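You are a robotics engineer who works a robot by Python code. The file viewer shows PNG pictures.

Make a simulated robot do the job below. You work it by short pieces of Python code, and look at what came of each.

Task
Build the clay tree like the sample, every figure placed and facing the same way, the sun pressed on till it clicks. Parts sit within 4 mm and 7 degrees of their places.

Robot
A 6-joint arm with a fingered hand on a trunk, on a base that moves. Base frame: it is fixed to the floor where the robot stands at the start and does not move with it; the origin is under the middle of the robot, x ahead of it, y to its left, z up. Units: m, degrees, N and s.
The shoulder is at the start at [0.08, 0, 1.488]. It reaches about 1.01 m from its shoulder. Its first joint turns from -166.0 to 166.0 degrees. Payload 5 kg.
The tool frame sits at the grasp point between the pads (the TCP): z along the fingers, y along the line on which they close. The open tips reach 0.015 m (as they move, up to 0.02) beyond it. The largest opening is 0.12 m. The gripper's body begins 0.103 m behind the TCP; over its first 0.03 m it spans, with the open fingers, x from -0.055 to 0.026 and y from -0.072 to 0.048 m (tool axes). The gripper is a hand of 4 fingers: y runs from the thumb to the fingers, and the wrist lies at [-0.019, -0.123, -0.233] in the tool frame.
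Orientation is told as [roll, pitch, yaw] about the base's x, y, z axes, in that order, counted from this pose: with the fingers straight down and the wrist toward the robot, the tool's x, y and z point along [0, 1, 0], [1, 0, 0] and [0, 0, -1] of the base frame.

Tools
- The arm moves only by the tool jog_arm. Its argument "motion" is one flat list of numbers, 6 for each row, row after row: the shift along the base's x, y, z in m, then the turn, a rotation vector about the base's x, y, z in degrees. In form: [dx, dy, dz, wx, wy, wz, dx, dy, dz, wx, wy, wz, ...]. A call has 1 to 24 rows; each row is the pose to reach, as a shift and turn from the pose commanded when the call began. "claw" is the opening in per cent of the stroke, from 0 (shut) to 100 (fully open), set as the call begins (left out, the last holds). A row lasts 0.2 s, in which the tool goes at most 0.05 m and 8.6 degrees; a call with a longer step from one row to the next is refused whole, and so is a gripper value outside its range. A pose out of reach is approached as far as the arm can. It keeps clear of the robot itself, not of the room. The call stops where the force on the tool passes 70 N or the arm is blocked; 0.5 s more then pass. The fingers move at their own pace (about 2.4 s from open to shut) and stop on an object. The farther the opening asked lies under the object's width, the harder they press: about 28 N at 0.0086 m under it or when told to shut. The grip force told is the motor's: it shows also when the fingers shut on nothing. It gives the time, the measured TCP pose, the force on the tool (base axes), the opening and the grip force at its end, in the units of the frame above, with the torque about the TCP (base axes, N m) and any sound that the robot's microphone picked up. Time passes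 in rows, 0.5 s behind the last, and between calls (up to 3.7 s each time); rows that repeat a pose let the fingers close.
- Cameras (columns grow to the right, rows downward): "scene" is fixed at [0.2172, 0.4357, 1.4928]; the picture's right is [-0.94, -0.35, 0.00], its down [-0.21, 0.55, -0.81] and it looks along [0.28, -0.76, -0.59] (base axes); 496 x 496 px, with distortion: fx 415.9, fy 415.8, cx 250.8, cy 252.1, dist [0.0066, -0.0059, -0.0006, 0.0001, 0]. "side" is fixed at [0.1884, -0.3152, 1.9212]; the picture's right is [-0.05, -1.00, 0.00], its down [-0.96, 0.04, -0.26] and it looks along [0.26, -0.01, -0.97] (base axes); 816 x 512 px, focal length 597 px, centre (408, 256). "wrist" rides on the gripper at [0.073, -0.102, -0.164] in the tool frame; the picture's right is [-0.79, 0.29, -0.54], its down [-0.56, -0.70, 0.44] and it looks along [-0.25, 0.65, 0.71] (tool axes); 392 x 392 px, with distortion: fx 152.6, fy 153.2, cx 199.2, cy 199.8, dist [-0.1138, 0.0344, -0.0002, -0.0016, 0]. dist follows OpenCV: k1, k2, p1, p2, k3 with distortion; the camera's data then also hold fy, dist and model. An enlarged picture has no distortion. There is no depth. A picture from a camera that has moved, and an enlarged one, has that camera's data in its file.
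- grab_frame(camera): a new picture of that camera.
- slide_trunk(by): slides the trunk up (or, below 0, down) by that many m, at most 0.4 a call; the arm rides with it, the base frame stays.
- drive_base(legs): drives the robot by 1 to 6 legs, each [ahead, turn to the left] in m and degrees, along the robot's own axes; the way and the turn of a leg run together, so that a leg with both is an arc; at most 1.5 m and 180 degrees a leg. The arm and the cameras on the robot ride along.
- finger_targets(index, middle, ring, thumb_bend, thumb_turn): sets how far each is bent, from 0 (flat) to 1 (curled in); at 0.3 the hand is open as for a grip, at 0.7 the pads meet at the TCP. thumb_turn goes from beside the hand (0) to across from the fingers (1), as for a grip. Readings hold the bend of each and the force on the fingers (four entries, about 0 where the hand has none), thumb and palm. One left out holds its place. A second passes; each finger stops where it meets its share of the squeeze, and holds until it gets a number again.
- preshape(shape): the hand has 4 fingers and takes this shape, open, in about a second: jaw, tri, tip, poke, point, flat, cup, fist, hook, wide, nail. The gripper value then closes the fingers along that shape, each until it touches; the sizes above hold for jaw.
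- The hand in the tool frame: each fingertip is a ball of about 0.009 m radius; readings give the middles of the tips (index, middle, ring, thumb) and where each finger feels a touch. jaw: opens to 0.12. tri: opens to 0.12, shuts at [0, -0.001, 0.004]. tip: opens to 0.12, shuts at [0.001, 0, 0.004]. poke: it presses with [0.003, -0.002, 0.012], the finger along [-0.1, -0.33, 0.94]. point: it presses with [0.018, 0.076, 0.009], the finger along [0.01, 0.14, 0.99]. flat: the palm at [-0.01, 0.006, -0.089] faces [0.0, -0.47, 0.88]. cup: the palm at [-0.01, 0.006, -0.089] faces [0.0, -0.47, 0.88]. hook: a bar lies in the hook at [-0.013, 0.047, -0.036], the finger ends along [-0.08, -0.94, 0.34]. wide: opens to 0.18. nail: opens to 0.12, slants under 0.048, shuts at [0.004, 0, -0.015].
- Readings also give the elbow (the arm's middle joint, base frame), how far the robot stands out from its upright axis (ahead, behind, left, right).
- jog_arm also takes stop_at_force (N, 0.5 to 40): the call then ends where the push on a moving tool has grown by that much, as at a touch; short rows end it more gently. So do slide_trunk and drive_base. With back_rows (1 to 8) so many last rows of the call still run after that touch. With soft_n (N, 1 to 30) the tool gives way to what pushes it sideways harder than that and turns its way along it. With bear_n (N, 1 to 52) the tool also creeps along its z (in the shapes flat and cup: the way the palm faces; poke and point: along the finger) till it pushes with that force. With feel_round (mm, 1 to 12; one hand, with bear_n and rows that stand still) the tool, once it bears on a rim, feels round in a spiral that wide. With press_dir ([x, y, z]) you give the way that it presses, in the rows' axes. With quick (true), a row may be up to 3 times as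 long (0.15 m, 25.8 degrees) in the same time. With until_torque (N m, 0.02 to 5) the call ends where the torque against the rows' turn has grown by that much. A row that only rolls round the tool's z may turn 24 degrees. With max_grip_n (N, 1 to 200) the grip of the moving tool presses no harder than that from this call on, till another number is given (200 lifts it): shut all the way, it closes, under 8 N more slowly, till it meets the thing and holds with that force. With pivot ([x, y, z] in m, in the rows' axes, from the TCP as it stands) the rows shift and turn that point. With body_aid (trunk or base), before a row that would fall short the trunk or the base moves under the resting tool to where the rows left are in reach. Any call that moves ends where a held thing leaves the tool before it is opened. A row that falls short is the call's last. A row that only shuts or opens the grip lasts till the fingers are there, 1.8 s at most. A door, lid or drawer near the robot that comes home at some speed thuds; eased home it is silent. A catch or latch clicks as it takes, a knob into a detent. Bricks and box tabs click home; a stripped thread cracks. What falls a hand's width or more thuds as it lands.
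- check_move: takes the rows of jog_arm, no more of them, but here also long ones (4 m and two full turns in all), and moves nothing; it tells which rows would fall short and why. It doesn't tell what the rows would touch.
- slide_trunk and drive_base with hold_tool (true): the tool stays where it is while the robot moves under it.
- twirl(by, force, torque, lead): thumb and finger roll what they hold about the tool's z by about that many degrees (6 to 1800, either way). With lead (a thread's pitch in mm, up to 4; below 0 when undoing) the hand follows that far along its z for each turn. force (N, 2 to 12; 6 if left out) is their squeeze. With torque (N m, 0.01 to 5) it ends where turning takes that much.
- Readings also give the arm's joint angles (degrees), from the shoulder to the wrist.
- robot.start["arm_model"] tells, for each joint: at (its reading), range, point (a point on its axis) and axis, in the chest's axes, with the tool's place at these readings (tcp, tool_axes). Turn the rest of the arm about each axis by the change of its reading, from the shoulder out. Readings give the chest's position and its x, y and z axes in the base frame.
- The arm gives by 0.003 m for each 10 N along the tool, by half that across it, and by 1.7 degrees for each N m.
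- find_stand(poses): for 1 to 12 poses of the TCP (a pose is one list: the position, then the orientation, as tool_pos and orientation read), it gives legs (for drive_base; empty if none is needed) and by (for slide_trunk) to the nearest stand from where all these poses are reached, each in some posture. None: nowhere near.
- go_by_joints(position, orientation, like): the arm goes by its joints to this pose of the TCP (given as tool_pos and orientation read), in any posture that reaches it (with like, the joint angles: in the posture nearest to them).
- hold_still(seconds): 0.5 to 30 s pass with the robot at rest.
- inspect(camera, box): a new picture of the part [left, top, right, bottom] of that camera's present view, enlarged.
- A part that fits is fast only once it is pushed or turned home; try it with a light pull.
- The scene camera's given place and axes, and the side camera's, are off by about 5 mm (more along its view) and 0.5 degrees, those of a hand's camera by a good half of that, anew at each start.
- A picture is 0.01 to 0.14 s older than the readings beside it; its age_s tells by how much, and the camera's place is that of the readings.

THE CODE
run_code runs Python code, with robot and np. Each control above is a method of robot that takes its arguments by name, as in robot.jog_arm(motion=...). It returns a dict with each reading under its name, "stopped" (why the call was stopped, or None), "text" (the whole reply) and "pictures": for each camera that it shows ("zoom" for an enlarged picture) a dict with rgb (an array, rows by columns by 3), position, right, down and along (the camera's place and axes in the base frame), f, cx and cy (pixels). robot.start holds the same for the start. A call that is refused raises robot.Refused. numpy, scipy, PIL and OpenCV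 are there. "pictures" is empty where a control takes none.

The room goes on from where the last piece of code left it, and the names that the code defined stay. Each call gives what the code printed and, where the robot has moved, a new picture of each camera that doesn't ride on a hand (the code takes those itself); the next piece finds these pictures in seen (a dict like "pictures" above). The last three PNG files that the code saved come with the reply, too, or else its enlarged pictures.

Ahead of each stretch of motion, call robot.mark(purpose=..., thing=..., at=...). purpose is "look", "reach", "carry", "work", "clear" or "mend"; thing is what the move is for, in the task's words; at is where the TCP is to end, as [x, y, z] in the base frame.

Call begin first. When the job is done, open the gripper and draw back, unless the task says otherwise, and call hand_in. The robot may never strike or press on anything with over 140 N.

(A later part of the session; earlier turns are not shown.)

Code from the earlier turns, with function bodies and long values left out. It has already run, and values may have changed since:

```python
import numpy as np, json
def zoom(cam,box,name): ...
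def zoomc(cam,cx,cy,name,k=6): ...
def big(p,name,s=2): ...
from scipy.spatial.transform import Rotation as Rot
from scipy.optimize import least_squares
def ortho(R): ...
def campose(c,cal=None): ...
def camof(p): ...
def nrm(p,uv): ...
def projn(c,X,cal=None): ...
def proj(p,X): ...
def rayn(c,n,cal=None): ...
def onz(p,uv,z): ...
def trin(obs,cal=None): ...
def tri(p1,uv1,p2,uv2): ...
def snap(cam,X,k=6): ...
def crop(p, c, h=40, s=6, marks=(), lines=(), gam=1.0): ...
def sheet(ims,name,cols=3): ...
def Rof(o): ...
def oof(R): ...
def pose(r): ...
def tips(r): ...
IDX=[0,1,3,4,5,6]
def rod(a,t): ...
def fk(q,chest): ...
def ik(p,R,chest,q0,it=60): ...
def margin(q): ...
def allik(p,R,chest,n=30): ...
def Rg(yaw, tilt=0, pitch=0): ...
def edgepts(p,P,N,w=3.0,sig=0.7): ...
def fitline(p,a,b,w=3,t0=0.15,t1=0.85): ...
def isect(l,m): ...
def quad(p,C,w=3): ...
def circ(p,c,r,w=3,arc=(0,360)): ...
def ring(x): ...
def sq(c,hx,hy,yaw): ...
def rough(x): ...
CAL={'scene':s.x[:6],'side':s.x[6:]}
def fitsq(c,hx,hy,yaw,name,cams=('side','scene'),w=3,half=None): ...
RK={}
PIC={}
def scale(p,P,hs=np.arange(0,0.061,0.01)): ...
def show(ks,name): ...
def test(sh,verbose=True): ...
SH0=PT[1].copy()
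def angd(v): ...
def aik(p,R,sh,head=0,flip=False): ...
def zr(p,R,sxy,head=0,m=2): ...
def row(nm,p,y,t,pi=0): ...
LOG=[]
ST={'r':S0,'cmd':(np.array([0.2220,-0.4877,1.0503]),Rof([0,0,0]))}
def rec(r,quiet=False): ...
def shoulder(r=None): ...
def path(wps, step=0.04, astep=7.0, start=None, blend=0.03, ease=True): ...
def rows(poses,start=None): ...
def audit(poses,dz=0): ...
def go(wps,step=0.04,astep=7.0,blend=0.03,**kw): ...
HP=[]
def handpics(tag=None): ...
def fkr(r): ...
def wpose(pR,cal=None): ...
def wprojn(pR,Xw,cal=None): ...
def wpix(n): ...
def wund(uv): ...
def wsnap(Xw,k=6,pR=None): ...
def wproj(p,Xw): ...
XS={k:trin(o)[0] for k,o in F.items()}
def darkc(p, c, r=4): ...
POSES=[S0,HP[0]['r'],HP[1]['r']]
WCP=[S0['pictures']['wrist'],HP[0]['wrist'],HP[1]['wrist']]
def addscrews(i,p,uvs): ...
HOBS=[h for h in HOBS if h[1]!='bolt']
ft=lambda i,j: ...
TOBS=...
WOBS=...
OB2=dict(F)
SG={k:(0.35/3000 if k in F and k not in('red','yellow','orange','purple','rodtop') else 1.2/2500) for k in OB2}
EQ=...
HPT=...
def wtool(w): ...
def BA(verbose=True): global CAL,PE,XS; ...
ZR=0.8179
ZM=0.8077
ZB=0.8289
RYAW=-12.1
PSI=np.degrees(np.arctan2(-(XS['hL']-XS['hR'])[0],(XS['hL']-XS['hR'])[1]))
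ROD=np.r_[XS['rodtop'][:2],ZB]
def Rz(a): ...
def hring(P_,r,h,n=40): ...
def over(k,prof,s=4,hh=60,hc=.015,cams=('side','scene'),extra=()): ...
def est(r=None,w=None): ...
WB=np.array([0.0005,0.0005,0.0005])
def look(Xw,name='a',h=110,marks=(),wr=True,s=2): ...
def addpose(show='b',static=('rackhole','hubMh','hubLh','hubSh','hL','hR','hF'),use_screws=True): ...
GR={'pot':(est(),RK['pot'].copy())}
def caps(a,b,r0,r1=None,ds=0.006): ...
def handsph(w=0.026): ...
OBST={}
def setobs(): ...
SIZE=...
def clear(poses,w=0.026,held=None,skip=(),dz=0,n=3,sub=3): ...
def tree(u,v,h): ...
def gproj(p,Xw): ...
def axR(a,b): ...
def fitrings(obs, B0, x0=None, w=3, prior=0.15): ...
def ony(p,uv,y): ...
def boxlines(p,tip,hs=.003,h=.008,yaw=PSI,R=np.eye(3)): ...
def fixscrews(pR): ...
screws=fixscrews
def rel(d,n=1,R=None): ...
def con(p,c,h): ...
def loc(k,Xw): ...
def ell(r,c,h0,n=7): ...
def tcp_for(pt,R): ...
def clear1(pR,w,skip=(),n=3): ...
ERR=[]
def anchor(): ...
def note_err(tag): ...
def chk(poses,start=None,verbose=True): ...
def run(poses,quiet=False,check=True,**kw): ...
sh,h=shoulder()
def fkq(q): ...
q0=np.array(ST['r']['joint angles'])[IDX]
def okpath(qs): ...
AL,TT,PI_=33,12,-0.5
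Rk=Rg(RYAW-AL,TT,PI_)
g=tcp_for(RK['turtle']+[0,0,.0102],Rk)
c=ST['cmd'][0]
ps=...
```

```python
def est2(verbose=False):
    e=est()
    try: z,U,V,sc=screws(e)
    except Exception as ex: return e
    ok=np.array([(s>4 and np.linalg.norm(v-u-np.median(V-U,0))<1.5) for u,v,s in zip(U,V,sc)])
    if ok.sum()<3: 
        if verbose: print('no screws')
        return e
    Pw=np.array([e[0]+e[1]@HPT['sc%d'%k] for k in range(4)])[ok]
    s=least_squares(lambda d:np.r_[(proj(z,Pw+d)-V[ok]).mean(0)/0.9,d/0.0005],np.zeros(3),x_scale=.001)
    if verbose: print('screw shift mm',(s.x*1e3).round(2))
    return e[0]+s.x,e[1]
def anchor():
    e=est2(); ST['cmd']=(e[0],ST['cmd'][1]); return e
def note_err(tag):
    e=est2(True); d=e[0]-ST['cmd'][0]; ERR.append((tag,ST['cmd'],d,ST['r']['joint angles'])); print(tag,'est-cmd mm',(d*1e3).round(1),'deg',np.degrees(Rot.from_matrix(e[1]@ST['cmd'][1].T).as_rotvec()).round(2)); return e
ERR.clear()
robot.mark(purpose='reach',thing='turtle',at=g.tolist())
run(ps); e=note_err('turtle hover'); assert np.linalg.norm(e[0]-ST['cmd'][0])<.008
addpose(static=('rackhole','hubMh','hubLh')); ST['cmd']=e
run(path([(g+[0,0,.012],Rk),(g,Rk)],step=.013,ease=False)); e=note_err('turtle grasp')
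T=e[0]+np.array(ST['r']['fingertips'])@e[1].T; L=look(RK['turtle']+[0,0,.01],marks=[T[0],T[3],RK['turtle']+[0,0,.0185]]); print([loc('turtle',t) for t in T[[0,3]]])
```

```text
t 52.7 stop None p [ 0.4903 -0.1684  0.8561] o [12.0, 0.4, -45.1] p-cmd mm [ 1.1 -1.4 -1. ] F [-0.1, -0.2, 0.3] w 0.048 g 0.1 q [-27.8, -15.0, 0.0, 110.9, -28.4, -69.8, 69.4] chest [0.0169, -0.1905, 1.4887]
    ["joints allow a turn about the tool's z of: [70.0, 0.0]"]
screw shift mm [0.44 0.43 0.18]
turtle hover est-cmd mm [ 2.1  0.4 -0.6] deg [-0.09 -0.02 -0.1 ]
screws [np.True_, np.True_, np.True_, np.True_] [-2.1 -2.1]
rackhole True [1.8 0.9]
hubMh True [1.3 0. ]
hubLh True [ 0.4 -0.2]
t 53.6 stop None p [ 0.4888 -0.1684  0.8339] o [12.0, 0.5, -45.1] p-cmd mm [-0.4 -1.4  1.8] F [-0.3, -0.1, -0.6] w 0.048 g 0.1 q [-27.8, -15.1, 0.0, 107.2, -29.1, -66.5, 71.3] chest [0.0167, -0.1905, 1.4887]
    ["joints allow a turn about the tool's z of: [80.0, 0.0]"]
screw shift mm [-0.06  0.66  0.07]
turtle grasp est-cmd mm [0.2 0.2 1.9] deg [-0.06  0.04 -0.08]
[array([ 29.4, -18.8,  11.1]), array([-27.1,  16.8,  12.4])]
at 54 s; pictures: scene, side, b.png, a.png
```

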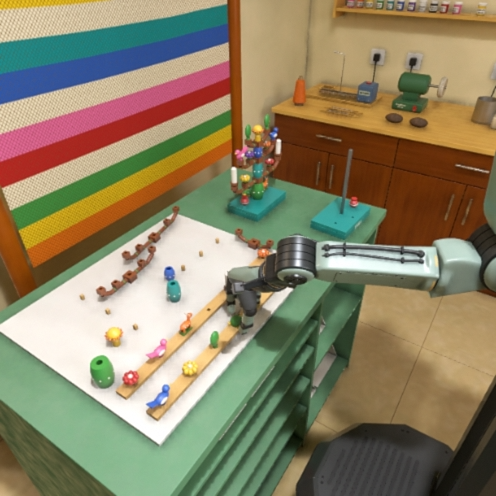

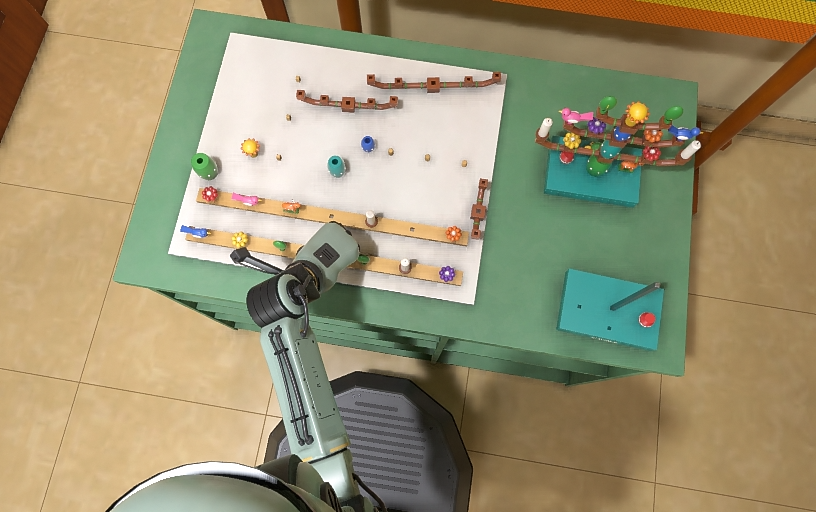

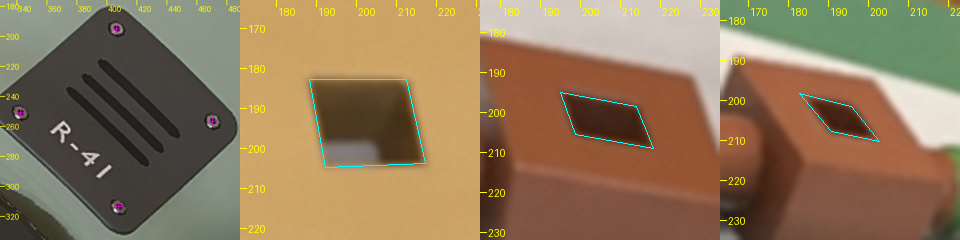

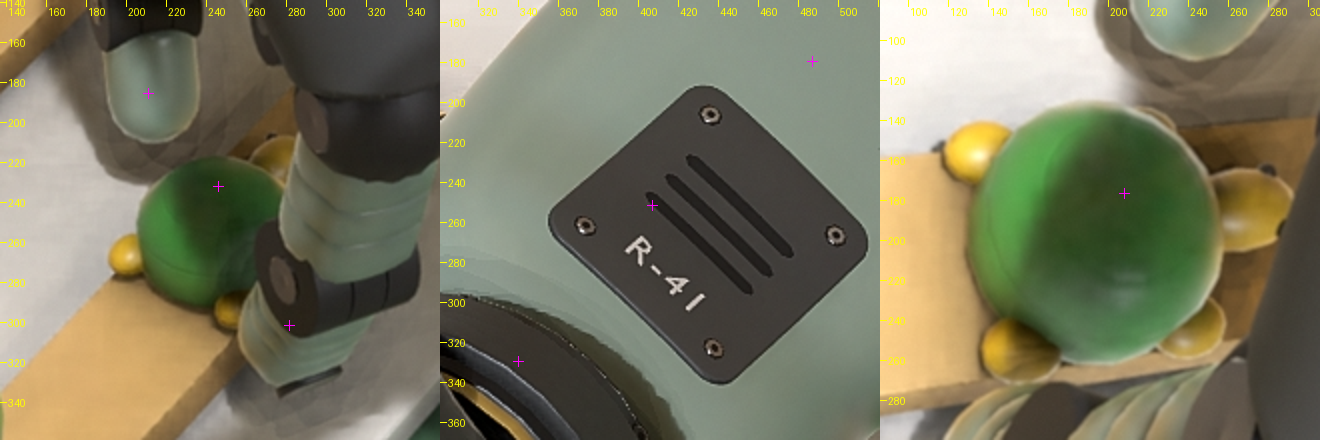

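```python
r=run(rel([0,0,-.0016])*5,claw=0,max_grip_n=14); print(r['fingertips'],r['finger forces'])
e=est2(True); T=e[0]+np.array(ST['r']['fingertips'])@e[1].T; print([loc('turtle',t) for t in T[[0,3]]])
L0=L; L=look(RK['turtle']+[0,0,.01],marks=[T[0],T[3],RK['turtle']+[0,0,.0185]]); GR['turtle']=(e,RK['turtle'].copy())
```

```text
t 55.1 stop None p [ 0.4879 -0.1688  0.8323] o [12.0, 0.4, -45.1] p-cmd mm [-1.3 -1.8  1.8] F [0.3, 0.0, 2.0] w 0.0298 g 5.4 q [-27.8, -15.2, 0.0, 107.0, -29.2, -66.2, 71.5] chest [0.0164, -0.1904, 1.4887]
    ['mean force: [-0.42, -0.33, 0.43]', 'touch: [[0.0005, 0.0166, 0.0091], -, -, [0.0034, -0.0171, 0.0054]]', "joints allow a turn about the tool's z of: [80.0, 0.0]"]
[[0.0008, 0.0218, 0.0043], [-0.0111, -0.0038, -0.0612], [-0.0328, -0.0078, -0.07], [0.0002, -0.0239, 0.0028]] [3.7, 0.0, 0.0, 0.0, 4.3, 0.0]
screw shift mm [-0.03  0.37  0.04]
[array([ 19.3, -13.4,  10.3]), array([-19.6,  10.7,  12. ])]
at 55 s; pictures: scene, side, a.png
```

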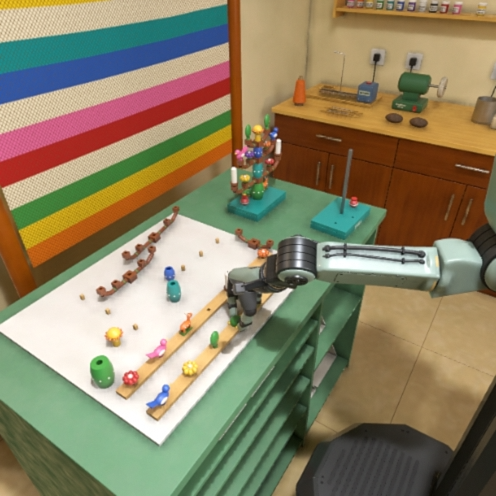

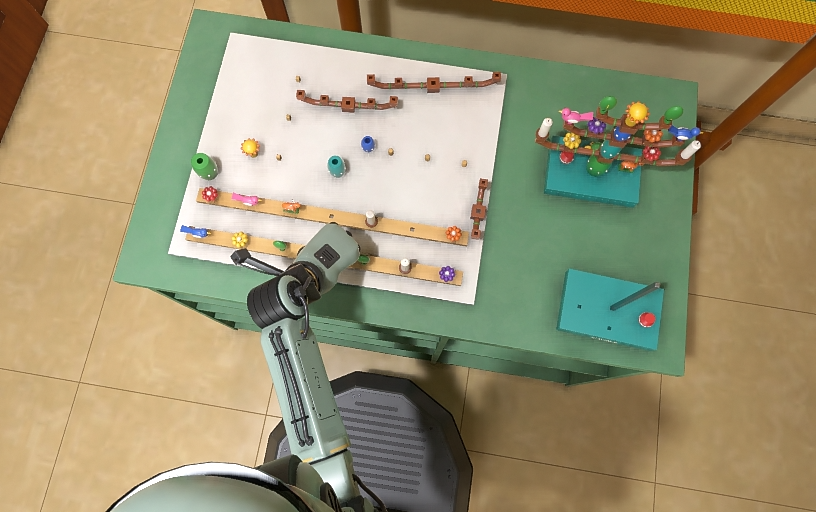

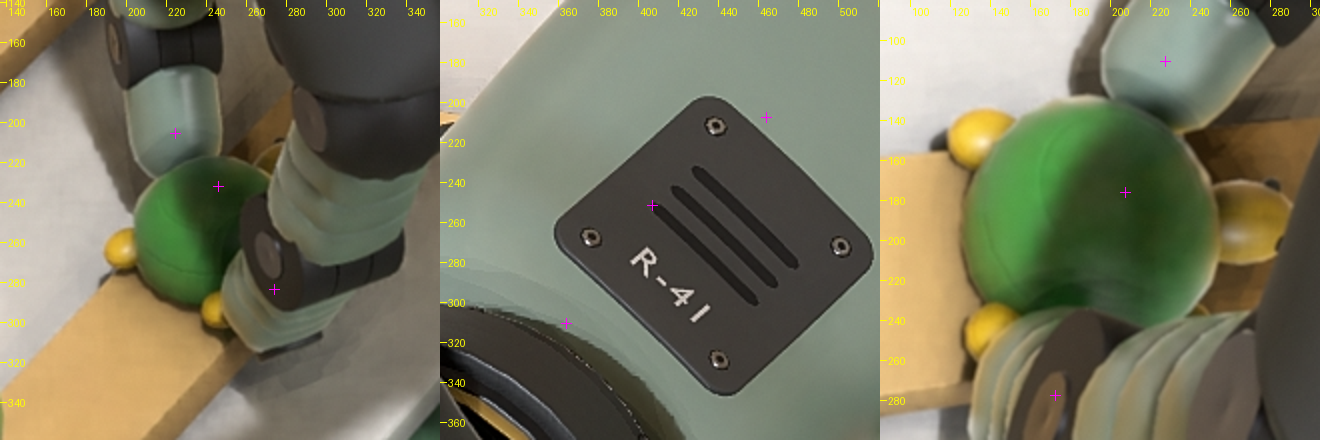

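```python
r=rec(robot.hold_still(seconds=0.5)); print(r['fingertips'],r['finger forces'])
e=est2(True); T=e[0]+np.array(ST['r']['fingertips'])@e[1].T; print([loc('turtle',t) for t in T[[0,3]]])
L=look(RK['turtle']+[0,0,.01],marks=[T[0],T[3],RK['turtle']+[0,0,.0185]])
feet=[RK['turtle']+Rz(RYAW)@np.array(f)*1e-3 for f in((12,12,3),(-12,12,3),(12,-12,3),(-12,-12,3),(0,-21,6))]
sheet([crop(l['wrist'],(196,196),110,3,marks=wproj(l['wrist'],np.array(feet))) for l in(L0,L)],'b',2)
```

```text
t 55.6 stop None p [ 0.4879 -0.1688  0.8324] o [12.0, 0.4, -45.1] p-cmd mm [-1.3 -1.8  1.9] F [0.2, 0.6, 1.0] w 0.0294 g 5.1 q [-27.8, -15.2, 0.0, 107.0, -29.2, -66.2, 71.5] chest [0.0164, -0.1904, 1.4887]
    ['mean force: [-0.54, -0.26, 1.97]', 'touch: [[0.0002, 0.0171, 0.0095], -, -, [0.0033, -0.0167, 0.0057]]']
[[0.0008, 0.0218, 0.0043], [-0.0111, -0.0038, -0.0612], [-0.0328, -0.0078, -0.07], [0.0002, -0.0239, 0.0028]] [3.6, 0.1, 0.0, 0.0, 4.3, 0.0]
screw shift mm [-0.05  0.41  0.04]
[array([ 19.2, -13.4,  10.4]), array([-19.6,  10.8,  12. ])]
at 56 s; pictures: scene, side, a.png, b.png
```

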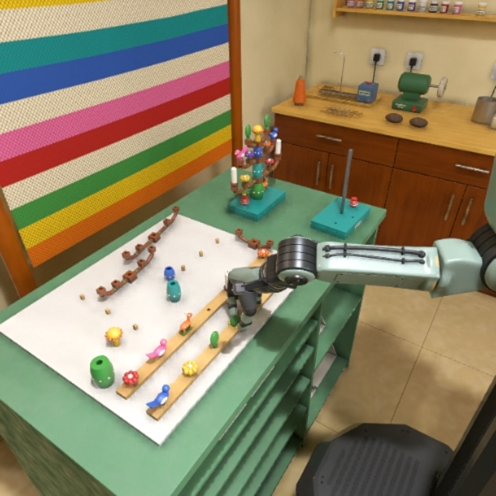

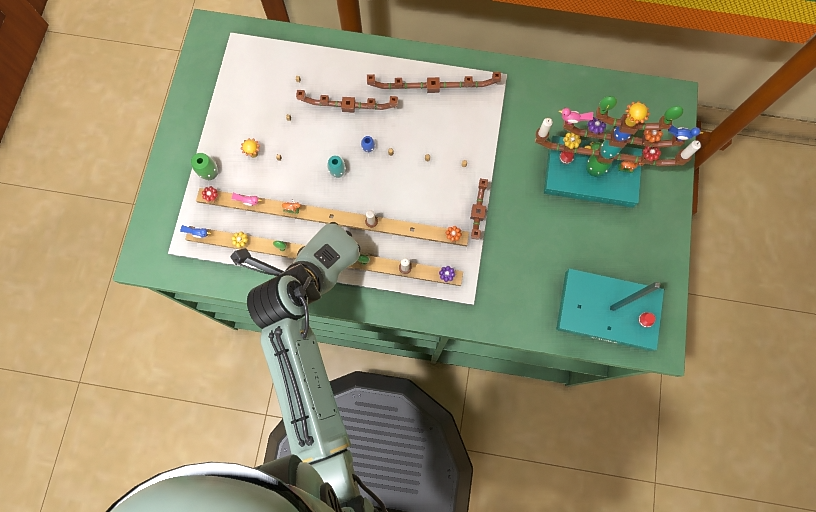

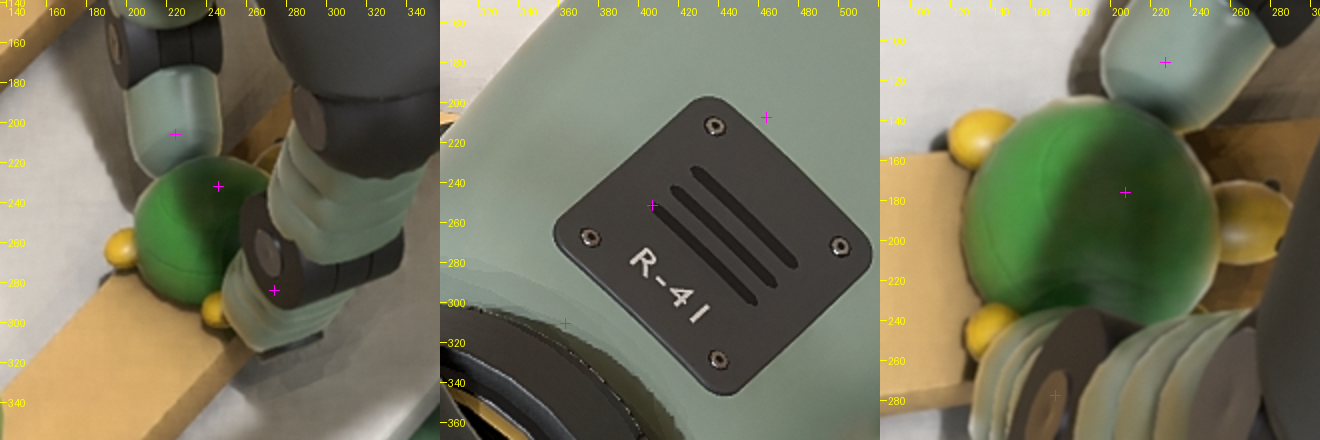

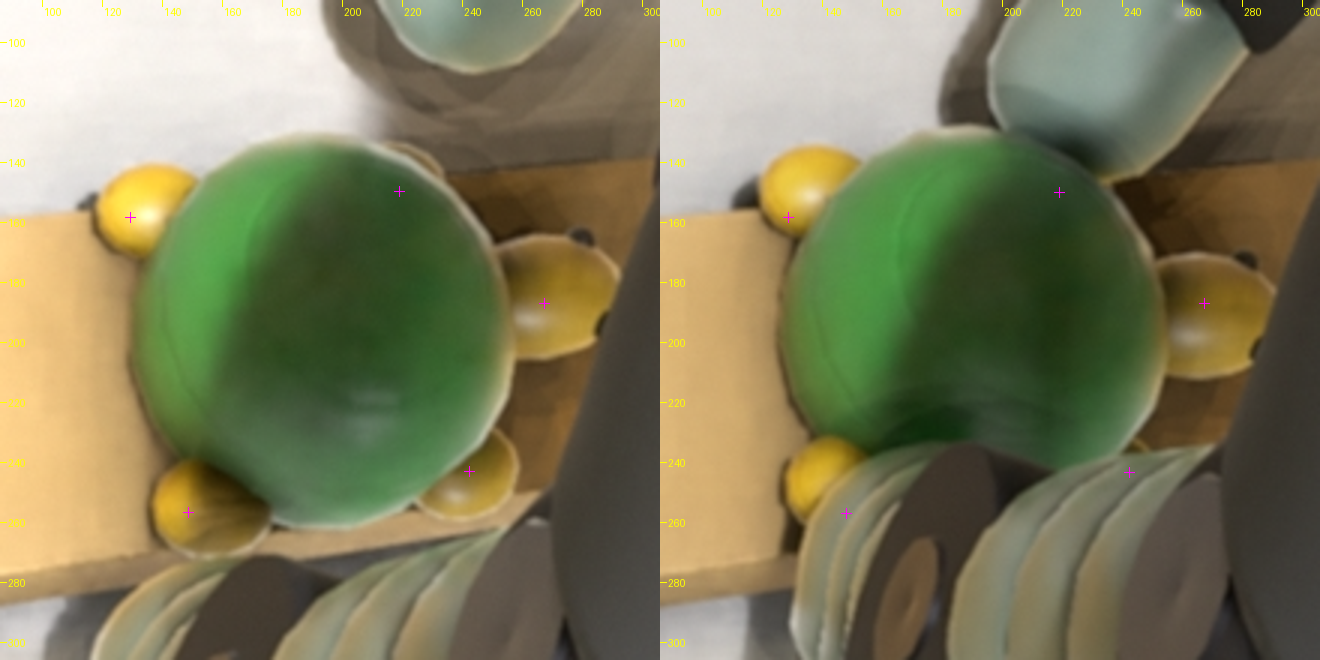

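```python
SIZE['leafA']=SIZE['leafB']=(.011,.046)
for k in('leafA','leafB'): OBST[k]=caps(RK[k]+[0,0,.011],RK[k]+[0,0,.035],.011)
anchor(); c=ST['cmd'][0]
TY=RYAW-6; Rk2=Rg(TY-90,8,2)
mid=RK['turtle']+Rz(TY)@[0,-.0062,.0098]; g=tcp_for(mid,Rk2)
ps=[(c,Rk)]*2+path([(c+[0,0,.03],Rk),(g+[0,0,.035],Rk2),(g+[0,0,.022],Rk2)],step=.015,astep=8,blend=.008)
audit(ps); clear(ps,.058,skip=('turtle',)); clear1((g,Rk2),.058,skip=('turtle',))
Rt=Rg(PSI-90,8,2); clear1((tcp_for(tree(-.0062,-.038,.0098),Rt),Rt),.052)
robot.mark(purpose='mend',thing='turtle',at=g.tolist())
run(ps,claw=50); e=note_err('turtle hover2')
def tfeat(B,yaw): return np.array([B+Rz(yaw)@np.array(f)*1e-3 for f in((12,12,3),(-12,12,3),(12,-12,3),(-12,-12,3),(0,-21,6),(0,0,18))])
pw=wsnap(RK['turtle']+[0,0,.006],6,e); pc=snap('scene',RK['turtle']); pd=snap('side',RK['turtle'])
sheet([crop(p,gproj(p,RK['turtle']+[0,-.003,.006]),100 if p is pw else 75,3 if p is pw else 4,marks=gproj(p,tfeat(RK['turtle'],RYAW)),lines=[gproj(p,hring(RK['turtle'],15,7))]) for p in(pw,pc,pd)],'a',3)
```

```text
rows 14 margin -0.2 qmin [ -37.  -15.   89.  -39. -115.   69.] qmax [-28.   6. 112. -28. -66. 126.] maxstep 9.0
clearance [(('curl', 'leafA'), 8, 0), (('index', 'leafA'), 9, 13), (('thumb', 'leafB'), 21, 13)]
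clearance [(('index', 'leafA'), 4, 0), (('thumb', 'leafB'), 16, 0), (('curl', 'leafA'), 30, 0)]
clearance [(('index', 'potP'), 7, 0), (('palm', 'rod'), 22, 0), (('thumb', 'rod'), 31, 0)]
t 60.0 stop None p [ 0.4841 -0.1724  0.8525] o [8.2, -2.1, -108.5] p-cmd mm [-1.  -0.7 -1.4] F [0.3, 0.1, -0.1] w 0.0594 g 0.0 q [-35.9, 5.4, 0.0, 89.4, -36.1, -114.2, 126.2] chest [0.0166, -0.1904, 1.4887]
    ["joints allow a turn about the tool's z of: [0.0, -70.0]"]
screw shift mm [ 0.24 -0.47 -0.02]
turtle hover2 est-cmd mm [-0.8 -1.2 -0.9] deg [-0.14 -0.14 -0.06]
at 60 s; pictures: scene, side, a.png
```

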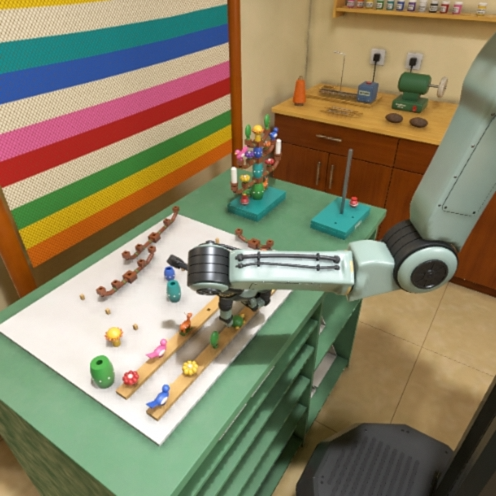

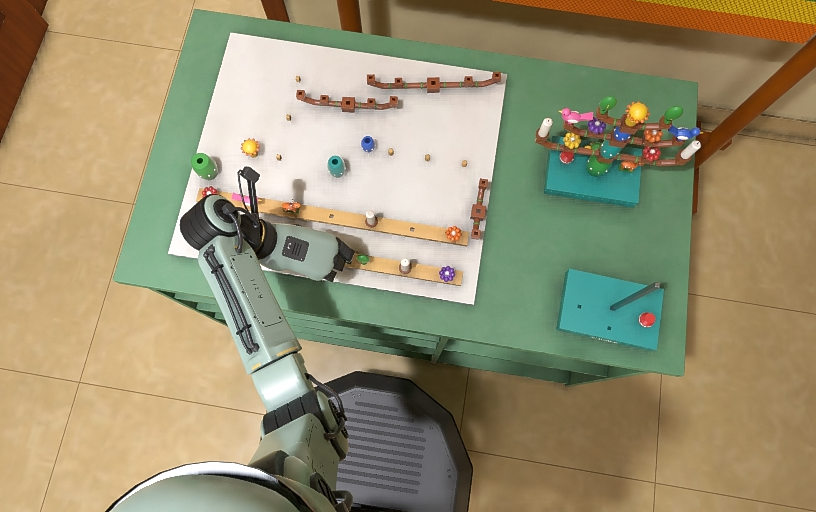

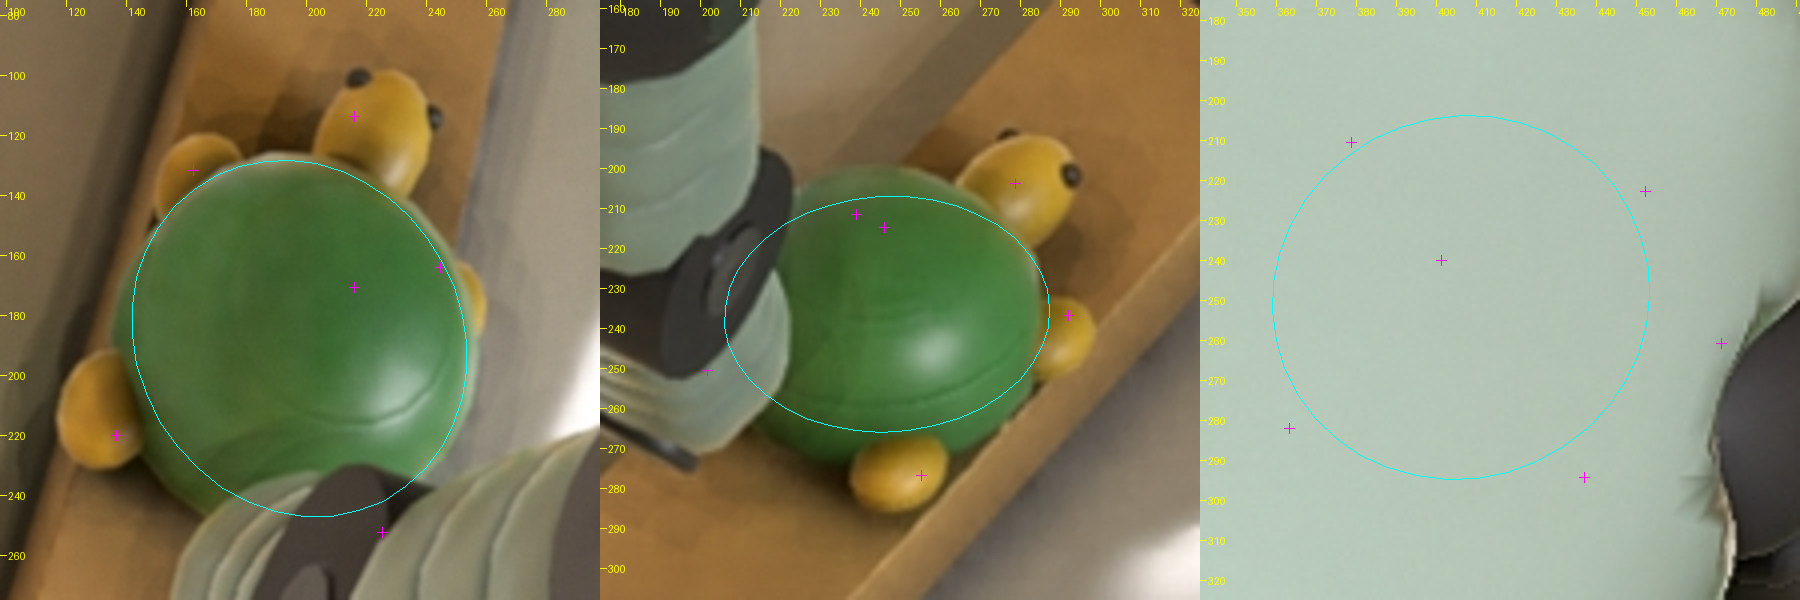

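```python
def gray(p,uv):
    if 'pR' in p:
        o,Rc=wpose(p['pR']); d=Rc.T@np.r_[nrm(p,uv),1]; return o,d/np.linalg.norm(d)
    return rayn(camof(p),nrm(p,uv))
def gtri(*obs):
    A=np.zeros((3,3));b=np.zeros(3);rs=[]
    for p,uv in obs:
        o,d=gray(p,uv); M=np.eye(3)-np.outer(d,d); A+=M;b+=M@o; rs.append((o,M))
    X=np.linalg.solve(A,b); return X,sum(np.linalg.norm(M@(X-o)) for o,M in rs)
def gonz(p,uv,z): o,d=gray(p,uv); return o+d*(z-o[2])/d[2]
a,b=PIC['turtle']['side'],PIC['turtle']['scene']
ea=[darkc(a,u,4) for u in((494,264.5),(489.5,287.5))]; eb=[darkc(b,u,3) for u in((278.5,225.5),(295.3,234))]
for u,v in zip(ea,eb): print('rest eye',u,v,loc('turtle',gtri((a,u),(b,v))[0]))
for u,v in(((217.5,101),(277.5,191.8)),((243,114),(292.8,201.8))):
    Xe,m=gtri((pw,u),(pc,v)); print('eye',loc('turtle',Xe),m*1e3,loc('turtle',gonz(pw,u,ZR+.0072)),loc('turtle',gonz(pc,v,ZR+.0072)))
print([loc('turtle',gonz(p,u,ZR+.003)) for p,u in((pw,(133,211)),(pw,(165,134)),(pc,(249.5,276.5)),(pc,(289,242)))])
print([loc('turtle',gonz(b,u,ZR+.003)) for u in((207.5,284.5),(261,311),(295,274.5))])
```

```text
rest eye [491.1962 268.4428] [278.1857 225.5507] [  4.5 -24.7   7.8]
rest eye [490.057  287.9203] [295.1893 234.6259] [ -2.  -25.5   6.2]
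eye [  1.6 -22.5  10.1] 0.22099417099396104 [  0.8 -24.    7.2] [  3.3 -25.    7.2]
eye [ -6.  -21.6  10. ] 0.18502391133336454 [ -7.  -23.3   7.2] [ -4.4 -23.8   7.2]
[array([13.5, 10.2,  3. ]), array([ 11.2, -11.7,   3. ]), array([-10.1,  13. ,   3. ]), array([-12.5,  -9.2,   3. ])]
[array([12.8, 10.9,  3. ]), array([-11.3,  11.1,   3. ]), array([-11.4, -10.9,   3. ])]
at 60 s; pictures: none, as the robot has not moved
```

```python
TB_=RK['turtle']+Rz(RYAW)@[-.0002,.0008,0]
mid=TB_+Rz(TY)@[0,-.0062,.0100]; g=tcp_for(mid,Rk2)
ST['cmd']=(e[0],Rk2)
robot.mark(purpose='reach',thing='turtle',at=g.tolist())
r=run(path([(g+[0,0,.012],Rk2),(g+[0,0,.004],Rk2),(g,Rk2)],step=.005,ease=False,blend=0),claw=46,stop_at_force=4); e=note_err('turtle grasp2')
T=e[0]+np.array(ST['r']['fingertips'])@e[1].T; print([(Rz(-TY)@(t-TB_)*1e3).round(1) for t in T[[0,3]]])
L=look(RK['turtle']+[0,-.005,.01],marks=[T[0],T[3]]+list(tfeat(TB_,TY)))
```

```text
t 61.7 stop stopped in row 5: the force on the tool changed by as much as was asked; the commanded pose now lies on the row's line, as far along as the tool got p [ 0.4825 -0.1716  0.8375] o [8.0, -1.9, -108.4] p-cmd mm [0. 0. 0.] F [0.6, 0.8, 0.5] w 0.0548 g 0.1 q [-36.0, 5.5, 0.0, 86.4, -35.3, -111.9, 128.0] chest [0.0166, -0.1904, 1.4886]
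    ['touch: [-, -, -, [-0.0081, -0.0412, 0.0137]]', "joints allow a turn about the tool's z of: [10.0, -80.0]", "stopped in row 5: the force on the tool changed by as much as was asked; the commanded pose now lies on the row's line, as far along as the tool got"]
screw shift mm [ 0.61 -0.45  0.09]
turtle grasp2 est-cmd mm [ 1.3 -0.1 -1. ] deg [-0.06 -0.01  0.06]
[array([ -1.8, -46.2,  15.3]), array([-1.4, 28.5, 12.8])]
at 62 s; pictures: scene, side, a.png
```

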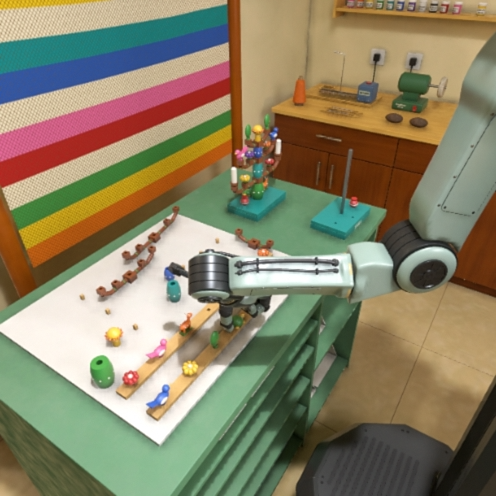

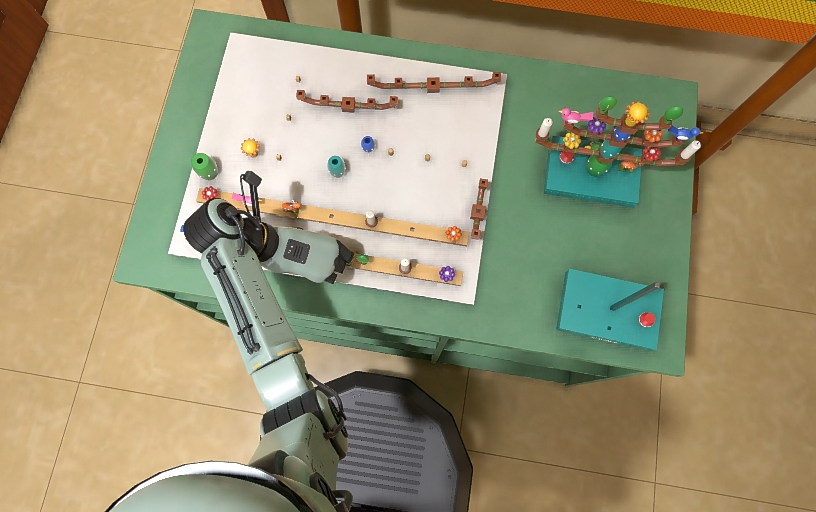

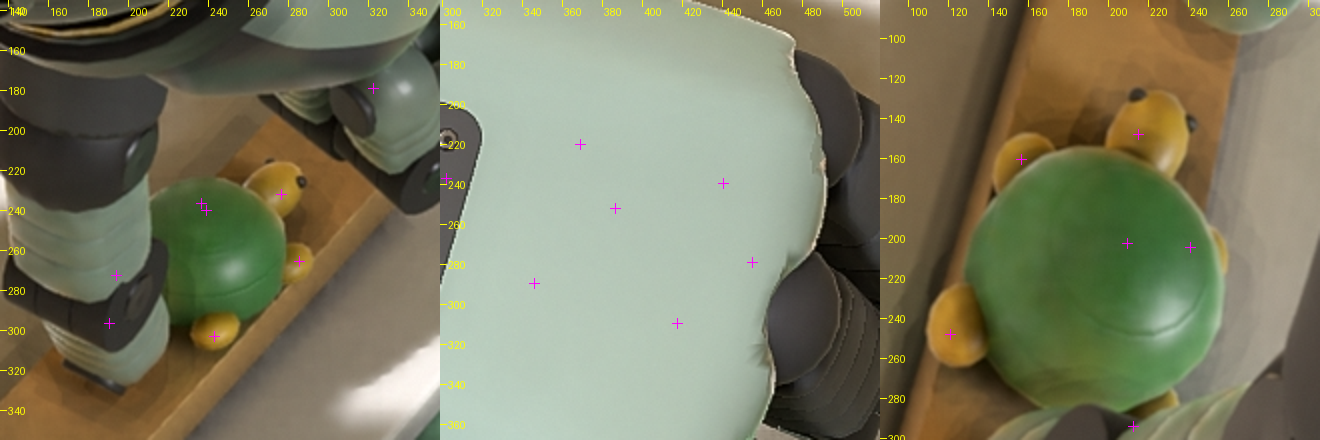

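```python
for l,c in LOG: print(l['clock'],l['gripper_width'],l['bend'],l['fingertips'][0],l['fingertips'][3])
pw=wsnap(T[0],5,e); pc=snap('scene',T[3],6)
sheet([crop(pw,(196,196),150,2,marks=[wproj(pw,T[0]),wproj(pw,np.r_[T[0][:2],ZR])]),crop(pc,proj(pc,T[3]),75,4,marks=[proj(pc,T[3]),proj(pc,np.r_[T[3][:2],ZR])]),crop(HP[1]['tipc'],(255,250),100,3)],'a',3)
```

```text
0.9 0.116 [0.32, 0.9, 0.94, 0.3, 0.97] [-0.0005, 0.0636, 0.0054] [-0.0006, -0.0702, 0.0018]
4.0 0.0484 [0.52, 0.93, 0.95, 0.55, 1.0] [-0.0001, 0.0343, 0.0056] [-0.0004, -0.0349, 0.0027]
32.2 0.0484 [0.52, 0.93, 0.95, 0.55, 1.0] [-0.0001, 0.0343, 0.0056] [-0.0004, -0.0349, 0.0027]
34.1 0.0484 [0.52, 0.93, 0.95, 0.55, 1.0] [-0.0001, 0.0343, 0.0056] [-0.0004, -0.0349, 0.0027]
35.5 0.0241 [0.62, 0.93, 0.95, 0.62, 1.0] [0.0007, 0.0203, 0.0051] [-0.0003, -0.0231, 0.0035]
40.0 0.0199 [0.64, 1.0, 1.0, 0.62, 1.0] [0.0019, 0.0161, 0.005] [-0.0008, -0.0224, 0.0032]
40.8 0.0193 [0.64, 1.0, 1.0, 0.62, 1.0] [0.0004, 0.0174, 0.0055] [0.001, -0.0214, 0.0039]
41.9 0.0195 [0.64, 1.0, 1.0, 0.62, 1.0] [0.0004, 0.0174, 0.0055] [0.001, -0.0214, 0.0039]
44.4 0.0211 [0.64, 1.0, 1.0, 0.61, 1.0] [0.0022, 0.0183, 0.0055] [0.0006, -0.0212, 0.0032]
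47.5 0.048 [0.53, 0.93, 0.95, 0.54, 1.0] [0.0005, 0.0329, 0.005] [-0.0002, -0.0338, 0.0041]
49.6 0.048 [0.53, 0.93, 0.95, 0.54, 1.0] [0.0005, 0.0329, 0.005] [-0.0002, -0.0338, 0.0041]
50.0 0.048 [0.53, 0.93, 0.95, 0.54, 1.0] [0.0005, 0.0329, 0.005] [-0.0002, -0.0338, 0.0041]
50.2 0.048 [0.53, 0.93, 0.95, 0.54, 1.0] [0.0005, 0.0329, 0.005] [-0.0002, -0.0338, 0.0041]
52.7 0.048 [0.53, 0.93, 0.95, 0.54, 1.0] [0.0005, 0.0329, 0.005] [-0.0002, -0.0338, 0.0041]
53.6 0.048 [0.53, 0.93, 0.95, 0.54, 1.0] [0.0005, 0.0329, 0.005] [-0.0002, -0.0338, 0.0041]
55.1 0.0298 [0.61, 0.96, 0.97, 0.6, 1.0] [0.0008, 0.0218, 0.0043] [0.0002, -0.0239, 0.0028]
55.6 0.0294 [0.61, 0.96, 0.98, 0.61, 1.0] [0.0008, 0.0218, 0.0043] [0.0002, -0.0239, 0.0028]
60.0 0.0594 [0.5, 0.93, 0.95, 0.5, 1.0] [-0.0001, 0.0396, 0.005] [-0.0002, -0.0393, 0.0037]
61.7 0.0548 [0.51, 0.93, 0.95, 0.52, 1.0] [-0.0001, 0.0368, 0.0045] [0.0, -0.038, 0.0045]
at 62 s; pictures: a.png
```

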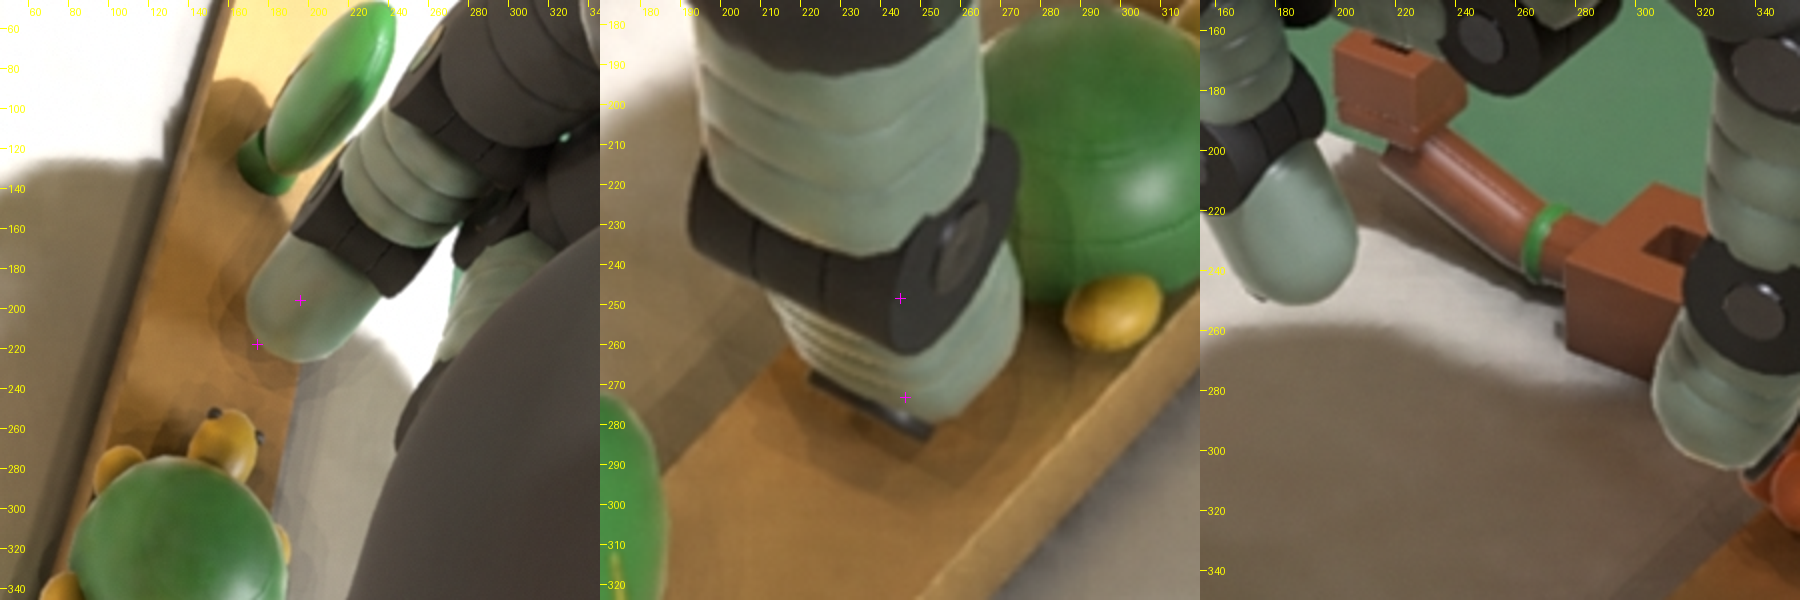

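```python
addpose(static=('rackhole','hubMh','hubLh','hubSh','hL','hF'))
old=dict(XS); BA()
for k in('rackhole','hL','hF','rodtop','hubLh','red','purple'): print(k,((XS[k]-old[k])*1e3).round(2))
for P_,r,w in zip(PE,POSES,WCP): print(((pose(r)[0]-P_[0])*1e3).round(1),((fkr(r)[0]-P_[0])*1e3).round(1),(P_[1].T@(wtool(w)[0]-P_[0])*1e3).round(1))
print(HPT)
```

```text
screws [np.True_, np.True_, np.True_, np.True_] [ 1.95 -2.85]
rackhole True [5.5 1.4]
hubSh True [4.4 0.5]
hL False [3.4 1.5]
hF False [2.5 2.8]
static rms 0.24 
eq rms 0.15 
rod rms 0.05 
hand rms 0.18 
tips rms 0.76 [ 0.3 -0.1  0.3 -1.3 -0.1 -0.3 -0.3 -1.6 -0.2  0.9  0.5 -1.3 -0.2  1.   0.3 -1.4  0.   0.2]
wrist rms 0.36 [ 0.3 -0.3 -0.1  0.2 -0.1  0.1 -0.5 -0.3  0.2  0.1  0.1 -0.2  0.4  0.5 -0.3  0.2  0.4 -0.1 -0.2  0.1 -0.2  0.2 -0.3 -0.3  0.2  0.1  0.3 -0.3  0.5 -0.9  0.3
 -0.  -0.2  0.1  0.2  0.6  0.3 -0.  -1.2  0.4]
tool rms 0.86 
fk rms 0.46 
wt rms 0.65 
prior rms 0.95 
{'scene': array([ 0.0032,  0.0011,  0.0052,  0.0042, -0.0023,  0.0093]), 'side': array([-0.001 ,  0.0005,  0.0069,  0.0004,  0.0031,  0.0048]), 'wrist': array([ 0.0035, -0.0014, -0.0065, -0.006 , -0.0015, -0.0009])} [ 0.0007  0.001   0.0007 -0.0005 -0.0007 -0.0019]
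rackhole [ 0.5669 -0.1806  0.8184] sd mm [0.3369 0.3805 0.7157]
hL [ 0.3667 -0.641   0.8294] sd mm [0.4445 0.4902 0.7094]
rodtop [ 0.361  -0.7017  1.0386] sd mm [0.5884 0.6085 0.8898]
hubLh [ 0.8453 -0.3944  0.8262] sd mm [0.5151 0.4504 0.7802]
red [0.6169 0.0541 0.8387] sd mm [0.6181 0.6088 0.8107]
rackhole [-0.4   0.55  0.51]
hL [-0.52  0.49  0.45]
hF [-0.55  0.47  0.44]
rodtop [-0.53  0.48  0.53]
hubLh [-0.51  0.51  0.58]
red [-0.35  0.57  0.52]
purple [-0.46  0.6   0.52]
[-0.9  0.7  0. ] [ 0.2 -0.5  0.5] [0.4 1.  1. ]
[ 0.5 -0.5  0.6] [ 0.  -0.4  0.6] [0.9 1.  1.3]
[-0.3  0.1 -0.2] [ 0.4  0.6 -0.7] [1.7 0.9 0.6]
[-0.2  0.4 -0.4] [-0.4 -0.5  0.1] [0.7 2.4 0.4]
[-1.  -0.3 -0.8] [ 0.3  0.5 -0. ] [0.8 1.3 0.5]
[-1.4 -0.1  0.1] [ 0.1 -0.1 -0.1] [0.5 2.1 1.4]
[-0.5 -1.8 -0.2] [0.3 0.3 0.6] [0.8 0.6 1. ]
[-0.8 -0.3  1.6] [-0.   0.3  0.3] [1.  0.1 1. ]
{'sc0': array([-0.0049, -0.0012, -0.1369]), 'sc1': array([-0.0291, -0.0011, -0.1369]), 'sc2': array([-0.0292, -0.0259, -0.1548]), 'sc3': array([-0.005 , -0.026 , -0.1549])}
at 62 s; pictures: b.png
```

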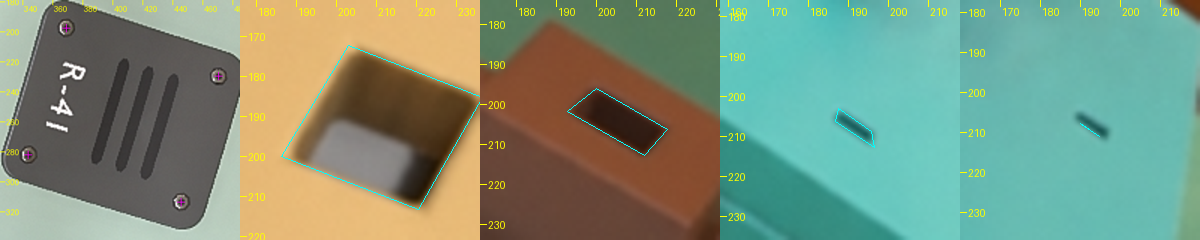

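```python
import inspect as _i
TOUCH=[(len(POSES)-1,np.array([-0.0081,-0.0412,0.0137]),'rackhole')]
def BA(verbose=True):
    global CAL,XS,PE,WB
    ks=list(OB2); hs=list(HPT); nP=len(POSES)
    base=[pose(r) for r in POSES]; fks=[fkr(r) for r in POSES]; wts=[wtool(w) for w in WCP]
    x0=np.r_[CAL['scene'],CAL['side'],CAL['wrist'],np.zeros(6),np.ravel([trin(OB2[k])[0] for k in ks]),np.ravel([HPT[k] for k in hs]),np.zeros(6*nP)]
    def un(x):
        cal={'scene':x[:6],'side':x[6:12],'wrist':x[12:18]}; wb=x[18:24]; o=24
        Xs=dict(zip(ks,x[o:o+3*len(ks)].reshape(-1,3))); o+=3*len(ks)
        H=dict(zip(hs,x[o:o+3*len(hs)].reshape(-1,3))); o+=3*len(hs)
        dp=x[o:].reshape(-1,6); Ms=Rot.from_rotvec(dp[:,3:]).as_matrix(); Ps=[(b[0]+d[:3],M@b[1]) for b,d,M in zip(base,dp,Ms)]
        return cal,wb,Xs,H,Ps
    def rv(A,B): M=A@B.T; return np.array([M[2,1]-M[1,2],M[0,2]-M[2,0],M[1,0]-M[0,1]])/2
    def res(x,parts=False):
        cal,wb,Xs,H,Ps=un(x); G={}
        cp={c:campose(c,cal) for c in('scene','side')}; wp=[wpose(P_,cal) for P_ in Ps]
        def pj(c,X,i=None): o,Rc=wp[i] if c=='wrist' else cp[c]; q=Rc@(X-o); return q[:2]/q[2]
        G['static']=np.ravel([(pj(c,Xs[k])-n)/SG[k] for k in ks for c,n in OB2[k]])
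        G['eq']=np.ravel([ (Xs[g[i]][2]-np.mean([Xs[j][2] for j in g]))/0.00015 for g in EQ for i in range(len(g))])
        G['hand']=np.ravel([(pj(c,Ps[i][0]+Ps[i][1]@H[k])-n)/s for i,k,c,n,s in HOBS])
        G['tips']=np.ravel([(pj(c,Ps[i][0]+Ps[i][1]@t,i)-n)/s for i,t,c,n,s in TOBS])
        G['wrist']=np.ravel([(pj('wrist',Xs[k],i)-n)/s for i,k,n,s in WOBS])
        G['touch']=np.array([((Ps[i][0]+Ps[i][1]@t)[2]-Xs[k][2])/0.0007 for i,t,k in TOUCH])
        G['tool']=np.ravel([np.r_[(P_[0]-b[0])/0.0008,rv(P_[1],b[1])/0.0015] for P_,b in zip(Ps,base)])
        G['fk']=np.ravel([np.r_[(P_[0]-b[0])/0.00045,rv(P_[1],b[1])/0.0012] for P_,b in zip(Ps,fks)])
        G['wt']=np.ravel([np.r_[(P_[0]+P_[1]@wb[:3]-b[0])/0.0005,(rv(P_[1],b[1])+P_[1]@wb[3:])/0.0015] for P_,b in zip(Ps,wts)])
        G['prior']=np.r_[x[0:3]/.006,x[3:6]/.009,x[6:9]/[.005,.005,.01],x[9:12]/.009,x[12:15]/.005,x[15:18]/.005,wb[:3]/.002,wb[3:]/.003]
        return G if parts else np.concatenate(list(G.values()))
    s=least_squares(res,x0,x_scale=0.001,loss='soft_l1',f_scale=2,max_nfev=15)
    CAL,wb,XS,H,PE=un(s.x); HPT.update(H); WB=wb[:3]
    if verbose:
        print({k:round(float(np.sqrt((v**2).mean())),2) for k,v in res(s.x,True).items()}); print(CAL,wb)
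def est(r=None,w=None):
    r=r or ST['r']; w=w or robot.grab_frame(camera='wrist')['pictures']['wrist']
    a,Ra=pose(r); b,Rb=fkr(r); c,Rc=wtool(w); c=c-Rc@WB
    return 0.16*a+0.46*b+0.38*c, Rot.from_matrix([Ra,Rb]).mean().as_matrix()
def refresh(old):
    global ZR,ZM,ZB,ROD
    d=np.mean([XS[k]-old[k] for k in('rackhole','orange','red','purple','yellow')],0)
    for k in RK: RK[k]=RK[k]+d
    for k in OBST: OBST[k][:,:3]+=d
    ZR=XS['rackhole'][2]; ZM=ZR-.0102; ZB=XS['hL'][2]; ROD=np.r_[XS['rodtop'][:2],ZB]; print('shift',(d*1e3).round(2),ZR,ZB); return d
BA(); d=refresh(old); TB_=TB_+d
e=est2(True); T=e[0]+np.array(ST['r']['fingertips'])@e[1].T; print([(Rz(-TY)@(t-TB_)*1e3).round(1) for t in T[[0,3]]])
```

```text
{'static': 0.25, 'eq': 0.15, 'hand': 0.19, 'tips': 0.75, 'wrist': 0.37, 'touch': 0.84, 'tool': 0.85, 'fk': 0.62, 'wt': 0.74, 'prior': 0.62}
{'scene': array([ 0.0032,  0.0013,  0.006 ,  0.0042, -0.0024,  0.0094]), 'side': array([-0.0009,  0.0002,  0.0078,  0.0008,  0.0031,  0.0051]), 'wrist': array([ 0.0037, -0.0014, -0.0073, -0.0057, -0.0014, -0.0013])} [ 0.0008  0.0011  0.001  -0.0006 -0.0007 -0.002 ]
shift [-0.32  0.84  1.37] 0.8192414548726532 0.8302282707604396
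screw shift mm [-0.12 -0.24 -0.08]
[array([ -2.1, -46.6,  13.7]), array([-1.6, 28.2, 11.2])]
at 62 s; pictures: 299_zoom.png
```

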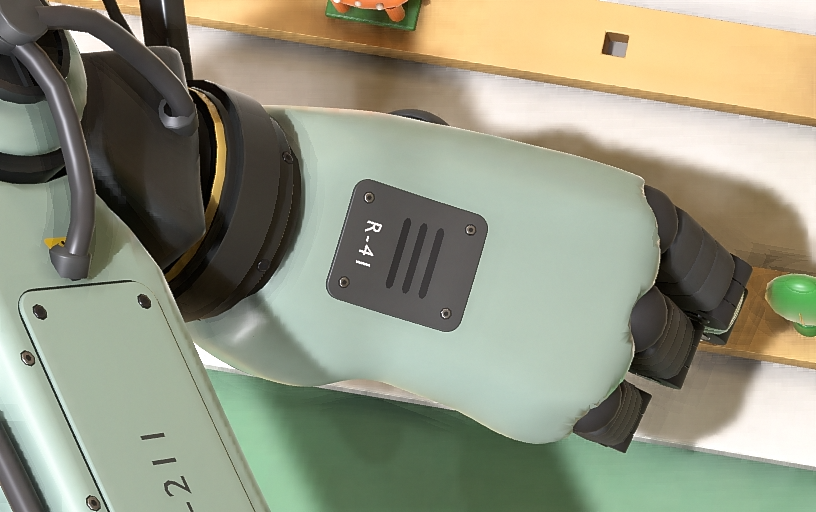

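```python
TIPC=np.array([0.0004,-0.0015,0.0043])
ST['cmd']=(e[0],Rk2)
Rk3=Rg(TY-90,5,0.3); g=tcp_for(TB_+Rz(TY)@[0,-.0062,.0111],Rk3)
ps=[((ST['cmd'][0]+g)/2+[0,0,.001],Rg(TY-90,6.5,1.1)),(g,Rk3)]; audit(ps)
run(ps,quiet=True)
r=run([(g,Rk3)]*5,claw=0,max_grip_n=14); print(r['fingertips'],r['finger forces'])
e=est2(True); T=e[0]+np.array(ST['r']['fingertips'])@e[1].T; print([(Rz(-TY)@(t-TB_)*1e3).round(1) for t in T[[0,3]]])
L=look(RK['turtle']+[0,-.005,.01],marks=[T[0],T[3]]+list(tfeat(TB_,TY)))
```

```text
rows 2 margin 2.6 qmin [ -35.    6.   86.  -34. -112.  125.] qmax [ -34.    6.   87.  -33. -112.  127.] maxstep 1.0
t 64.1 stop None p [ 0.4852 -0.1694  0.834 ] o [5.3, -0.2, -108.2] p-cmd mm [-0.2  0.4 -0.6] F [0.0, 0.6, 1.1] w 0.035 g 6.8 q [-34.4, 6.4, 0.0, 86.1, -32.8, -112.3, 125.8] chest [0.0166, -0.1904, 1.4887]
    ['mean force: [-0.1, 0.0, 0.47]', 'touch: [[0.0015, 0.0205, 0.0073], -, -, [0.001, -0.0206, 0.0045]]', "joints allow a turn about the tool's z of: [0.0, -80.0]"]
[[0.0007, 0.0257, 0.0054], [-0.0111, -0.0054, -0.0641], [-0.0334, -0.0087, -0.0725], [-0.0007, -0.0296, 0.0037]] [5.5, 0.1, 0.1, 0.0, 4.8, 0.0]
screw shift mm [-0.6  -0.4  -0.25]
[array([  0.1, -32.3,  10.3]), array([-1.3, 23. , 11.7])]
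at 64 s; pictures: scene, side, a.png
```

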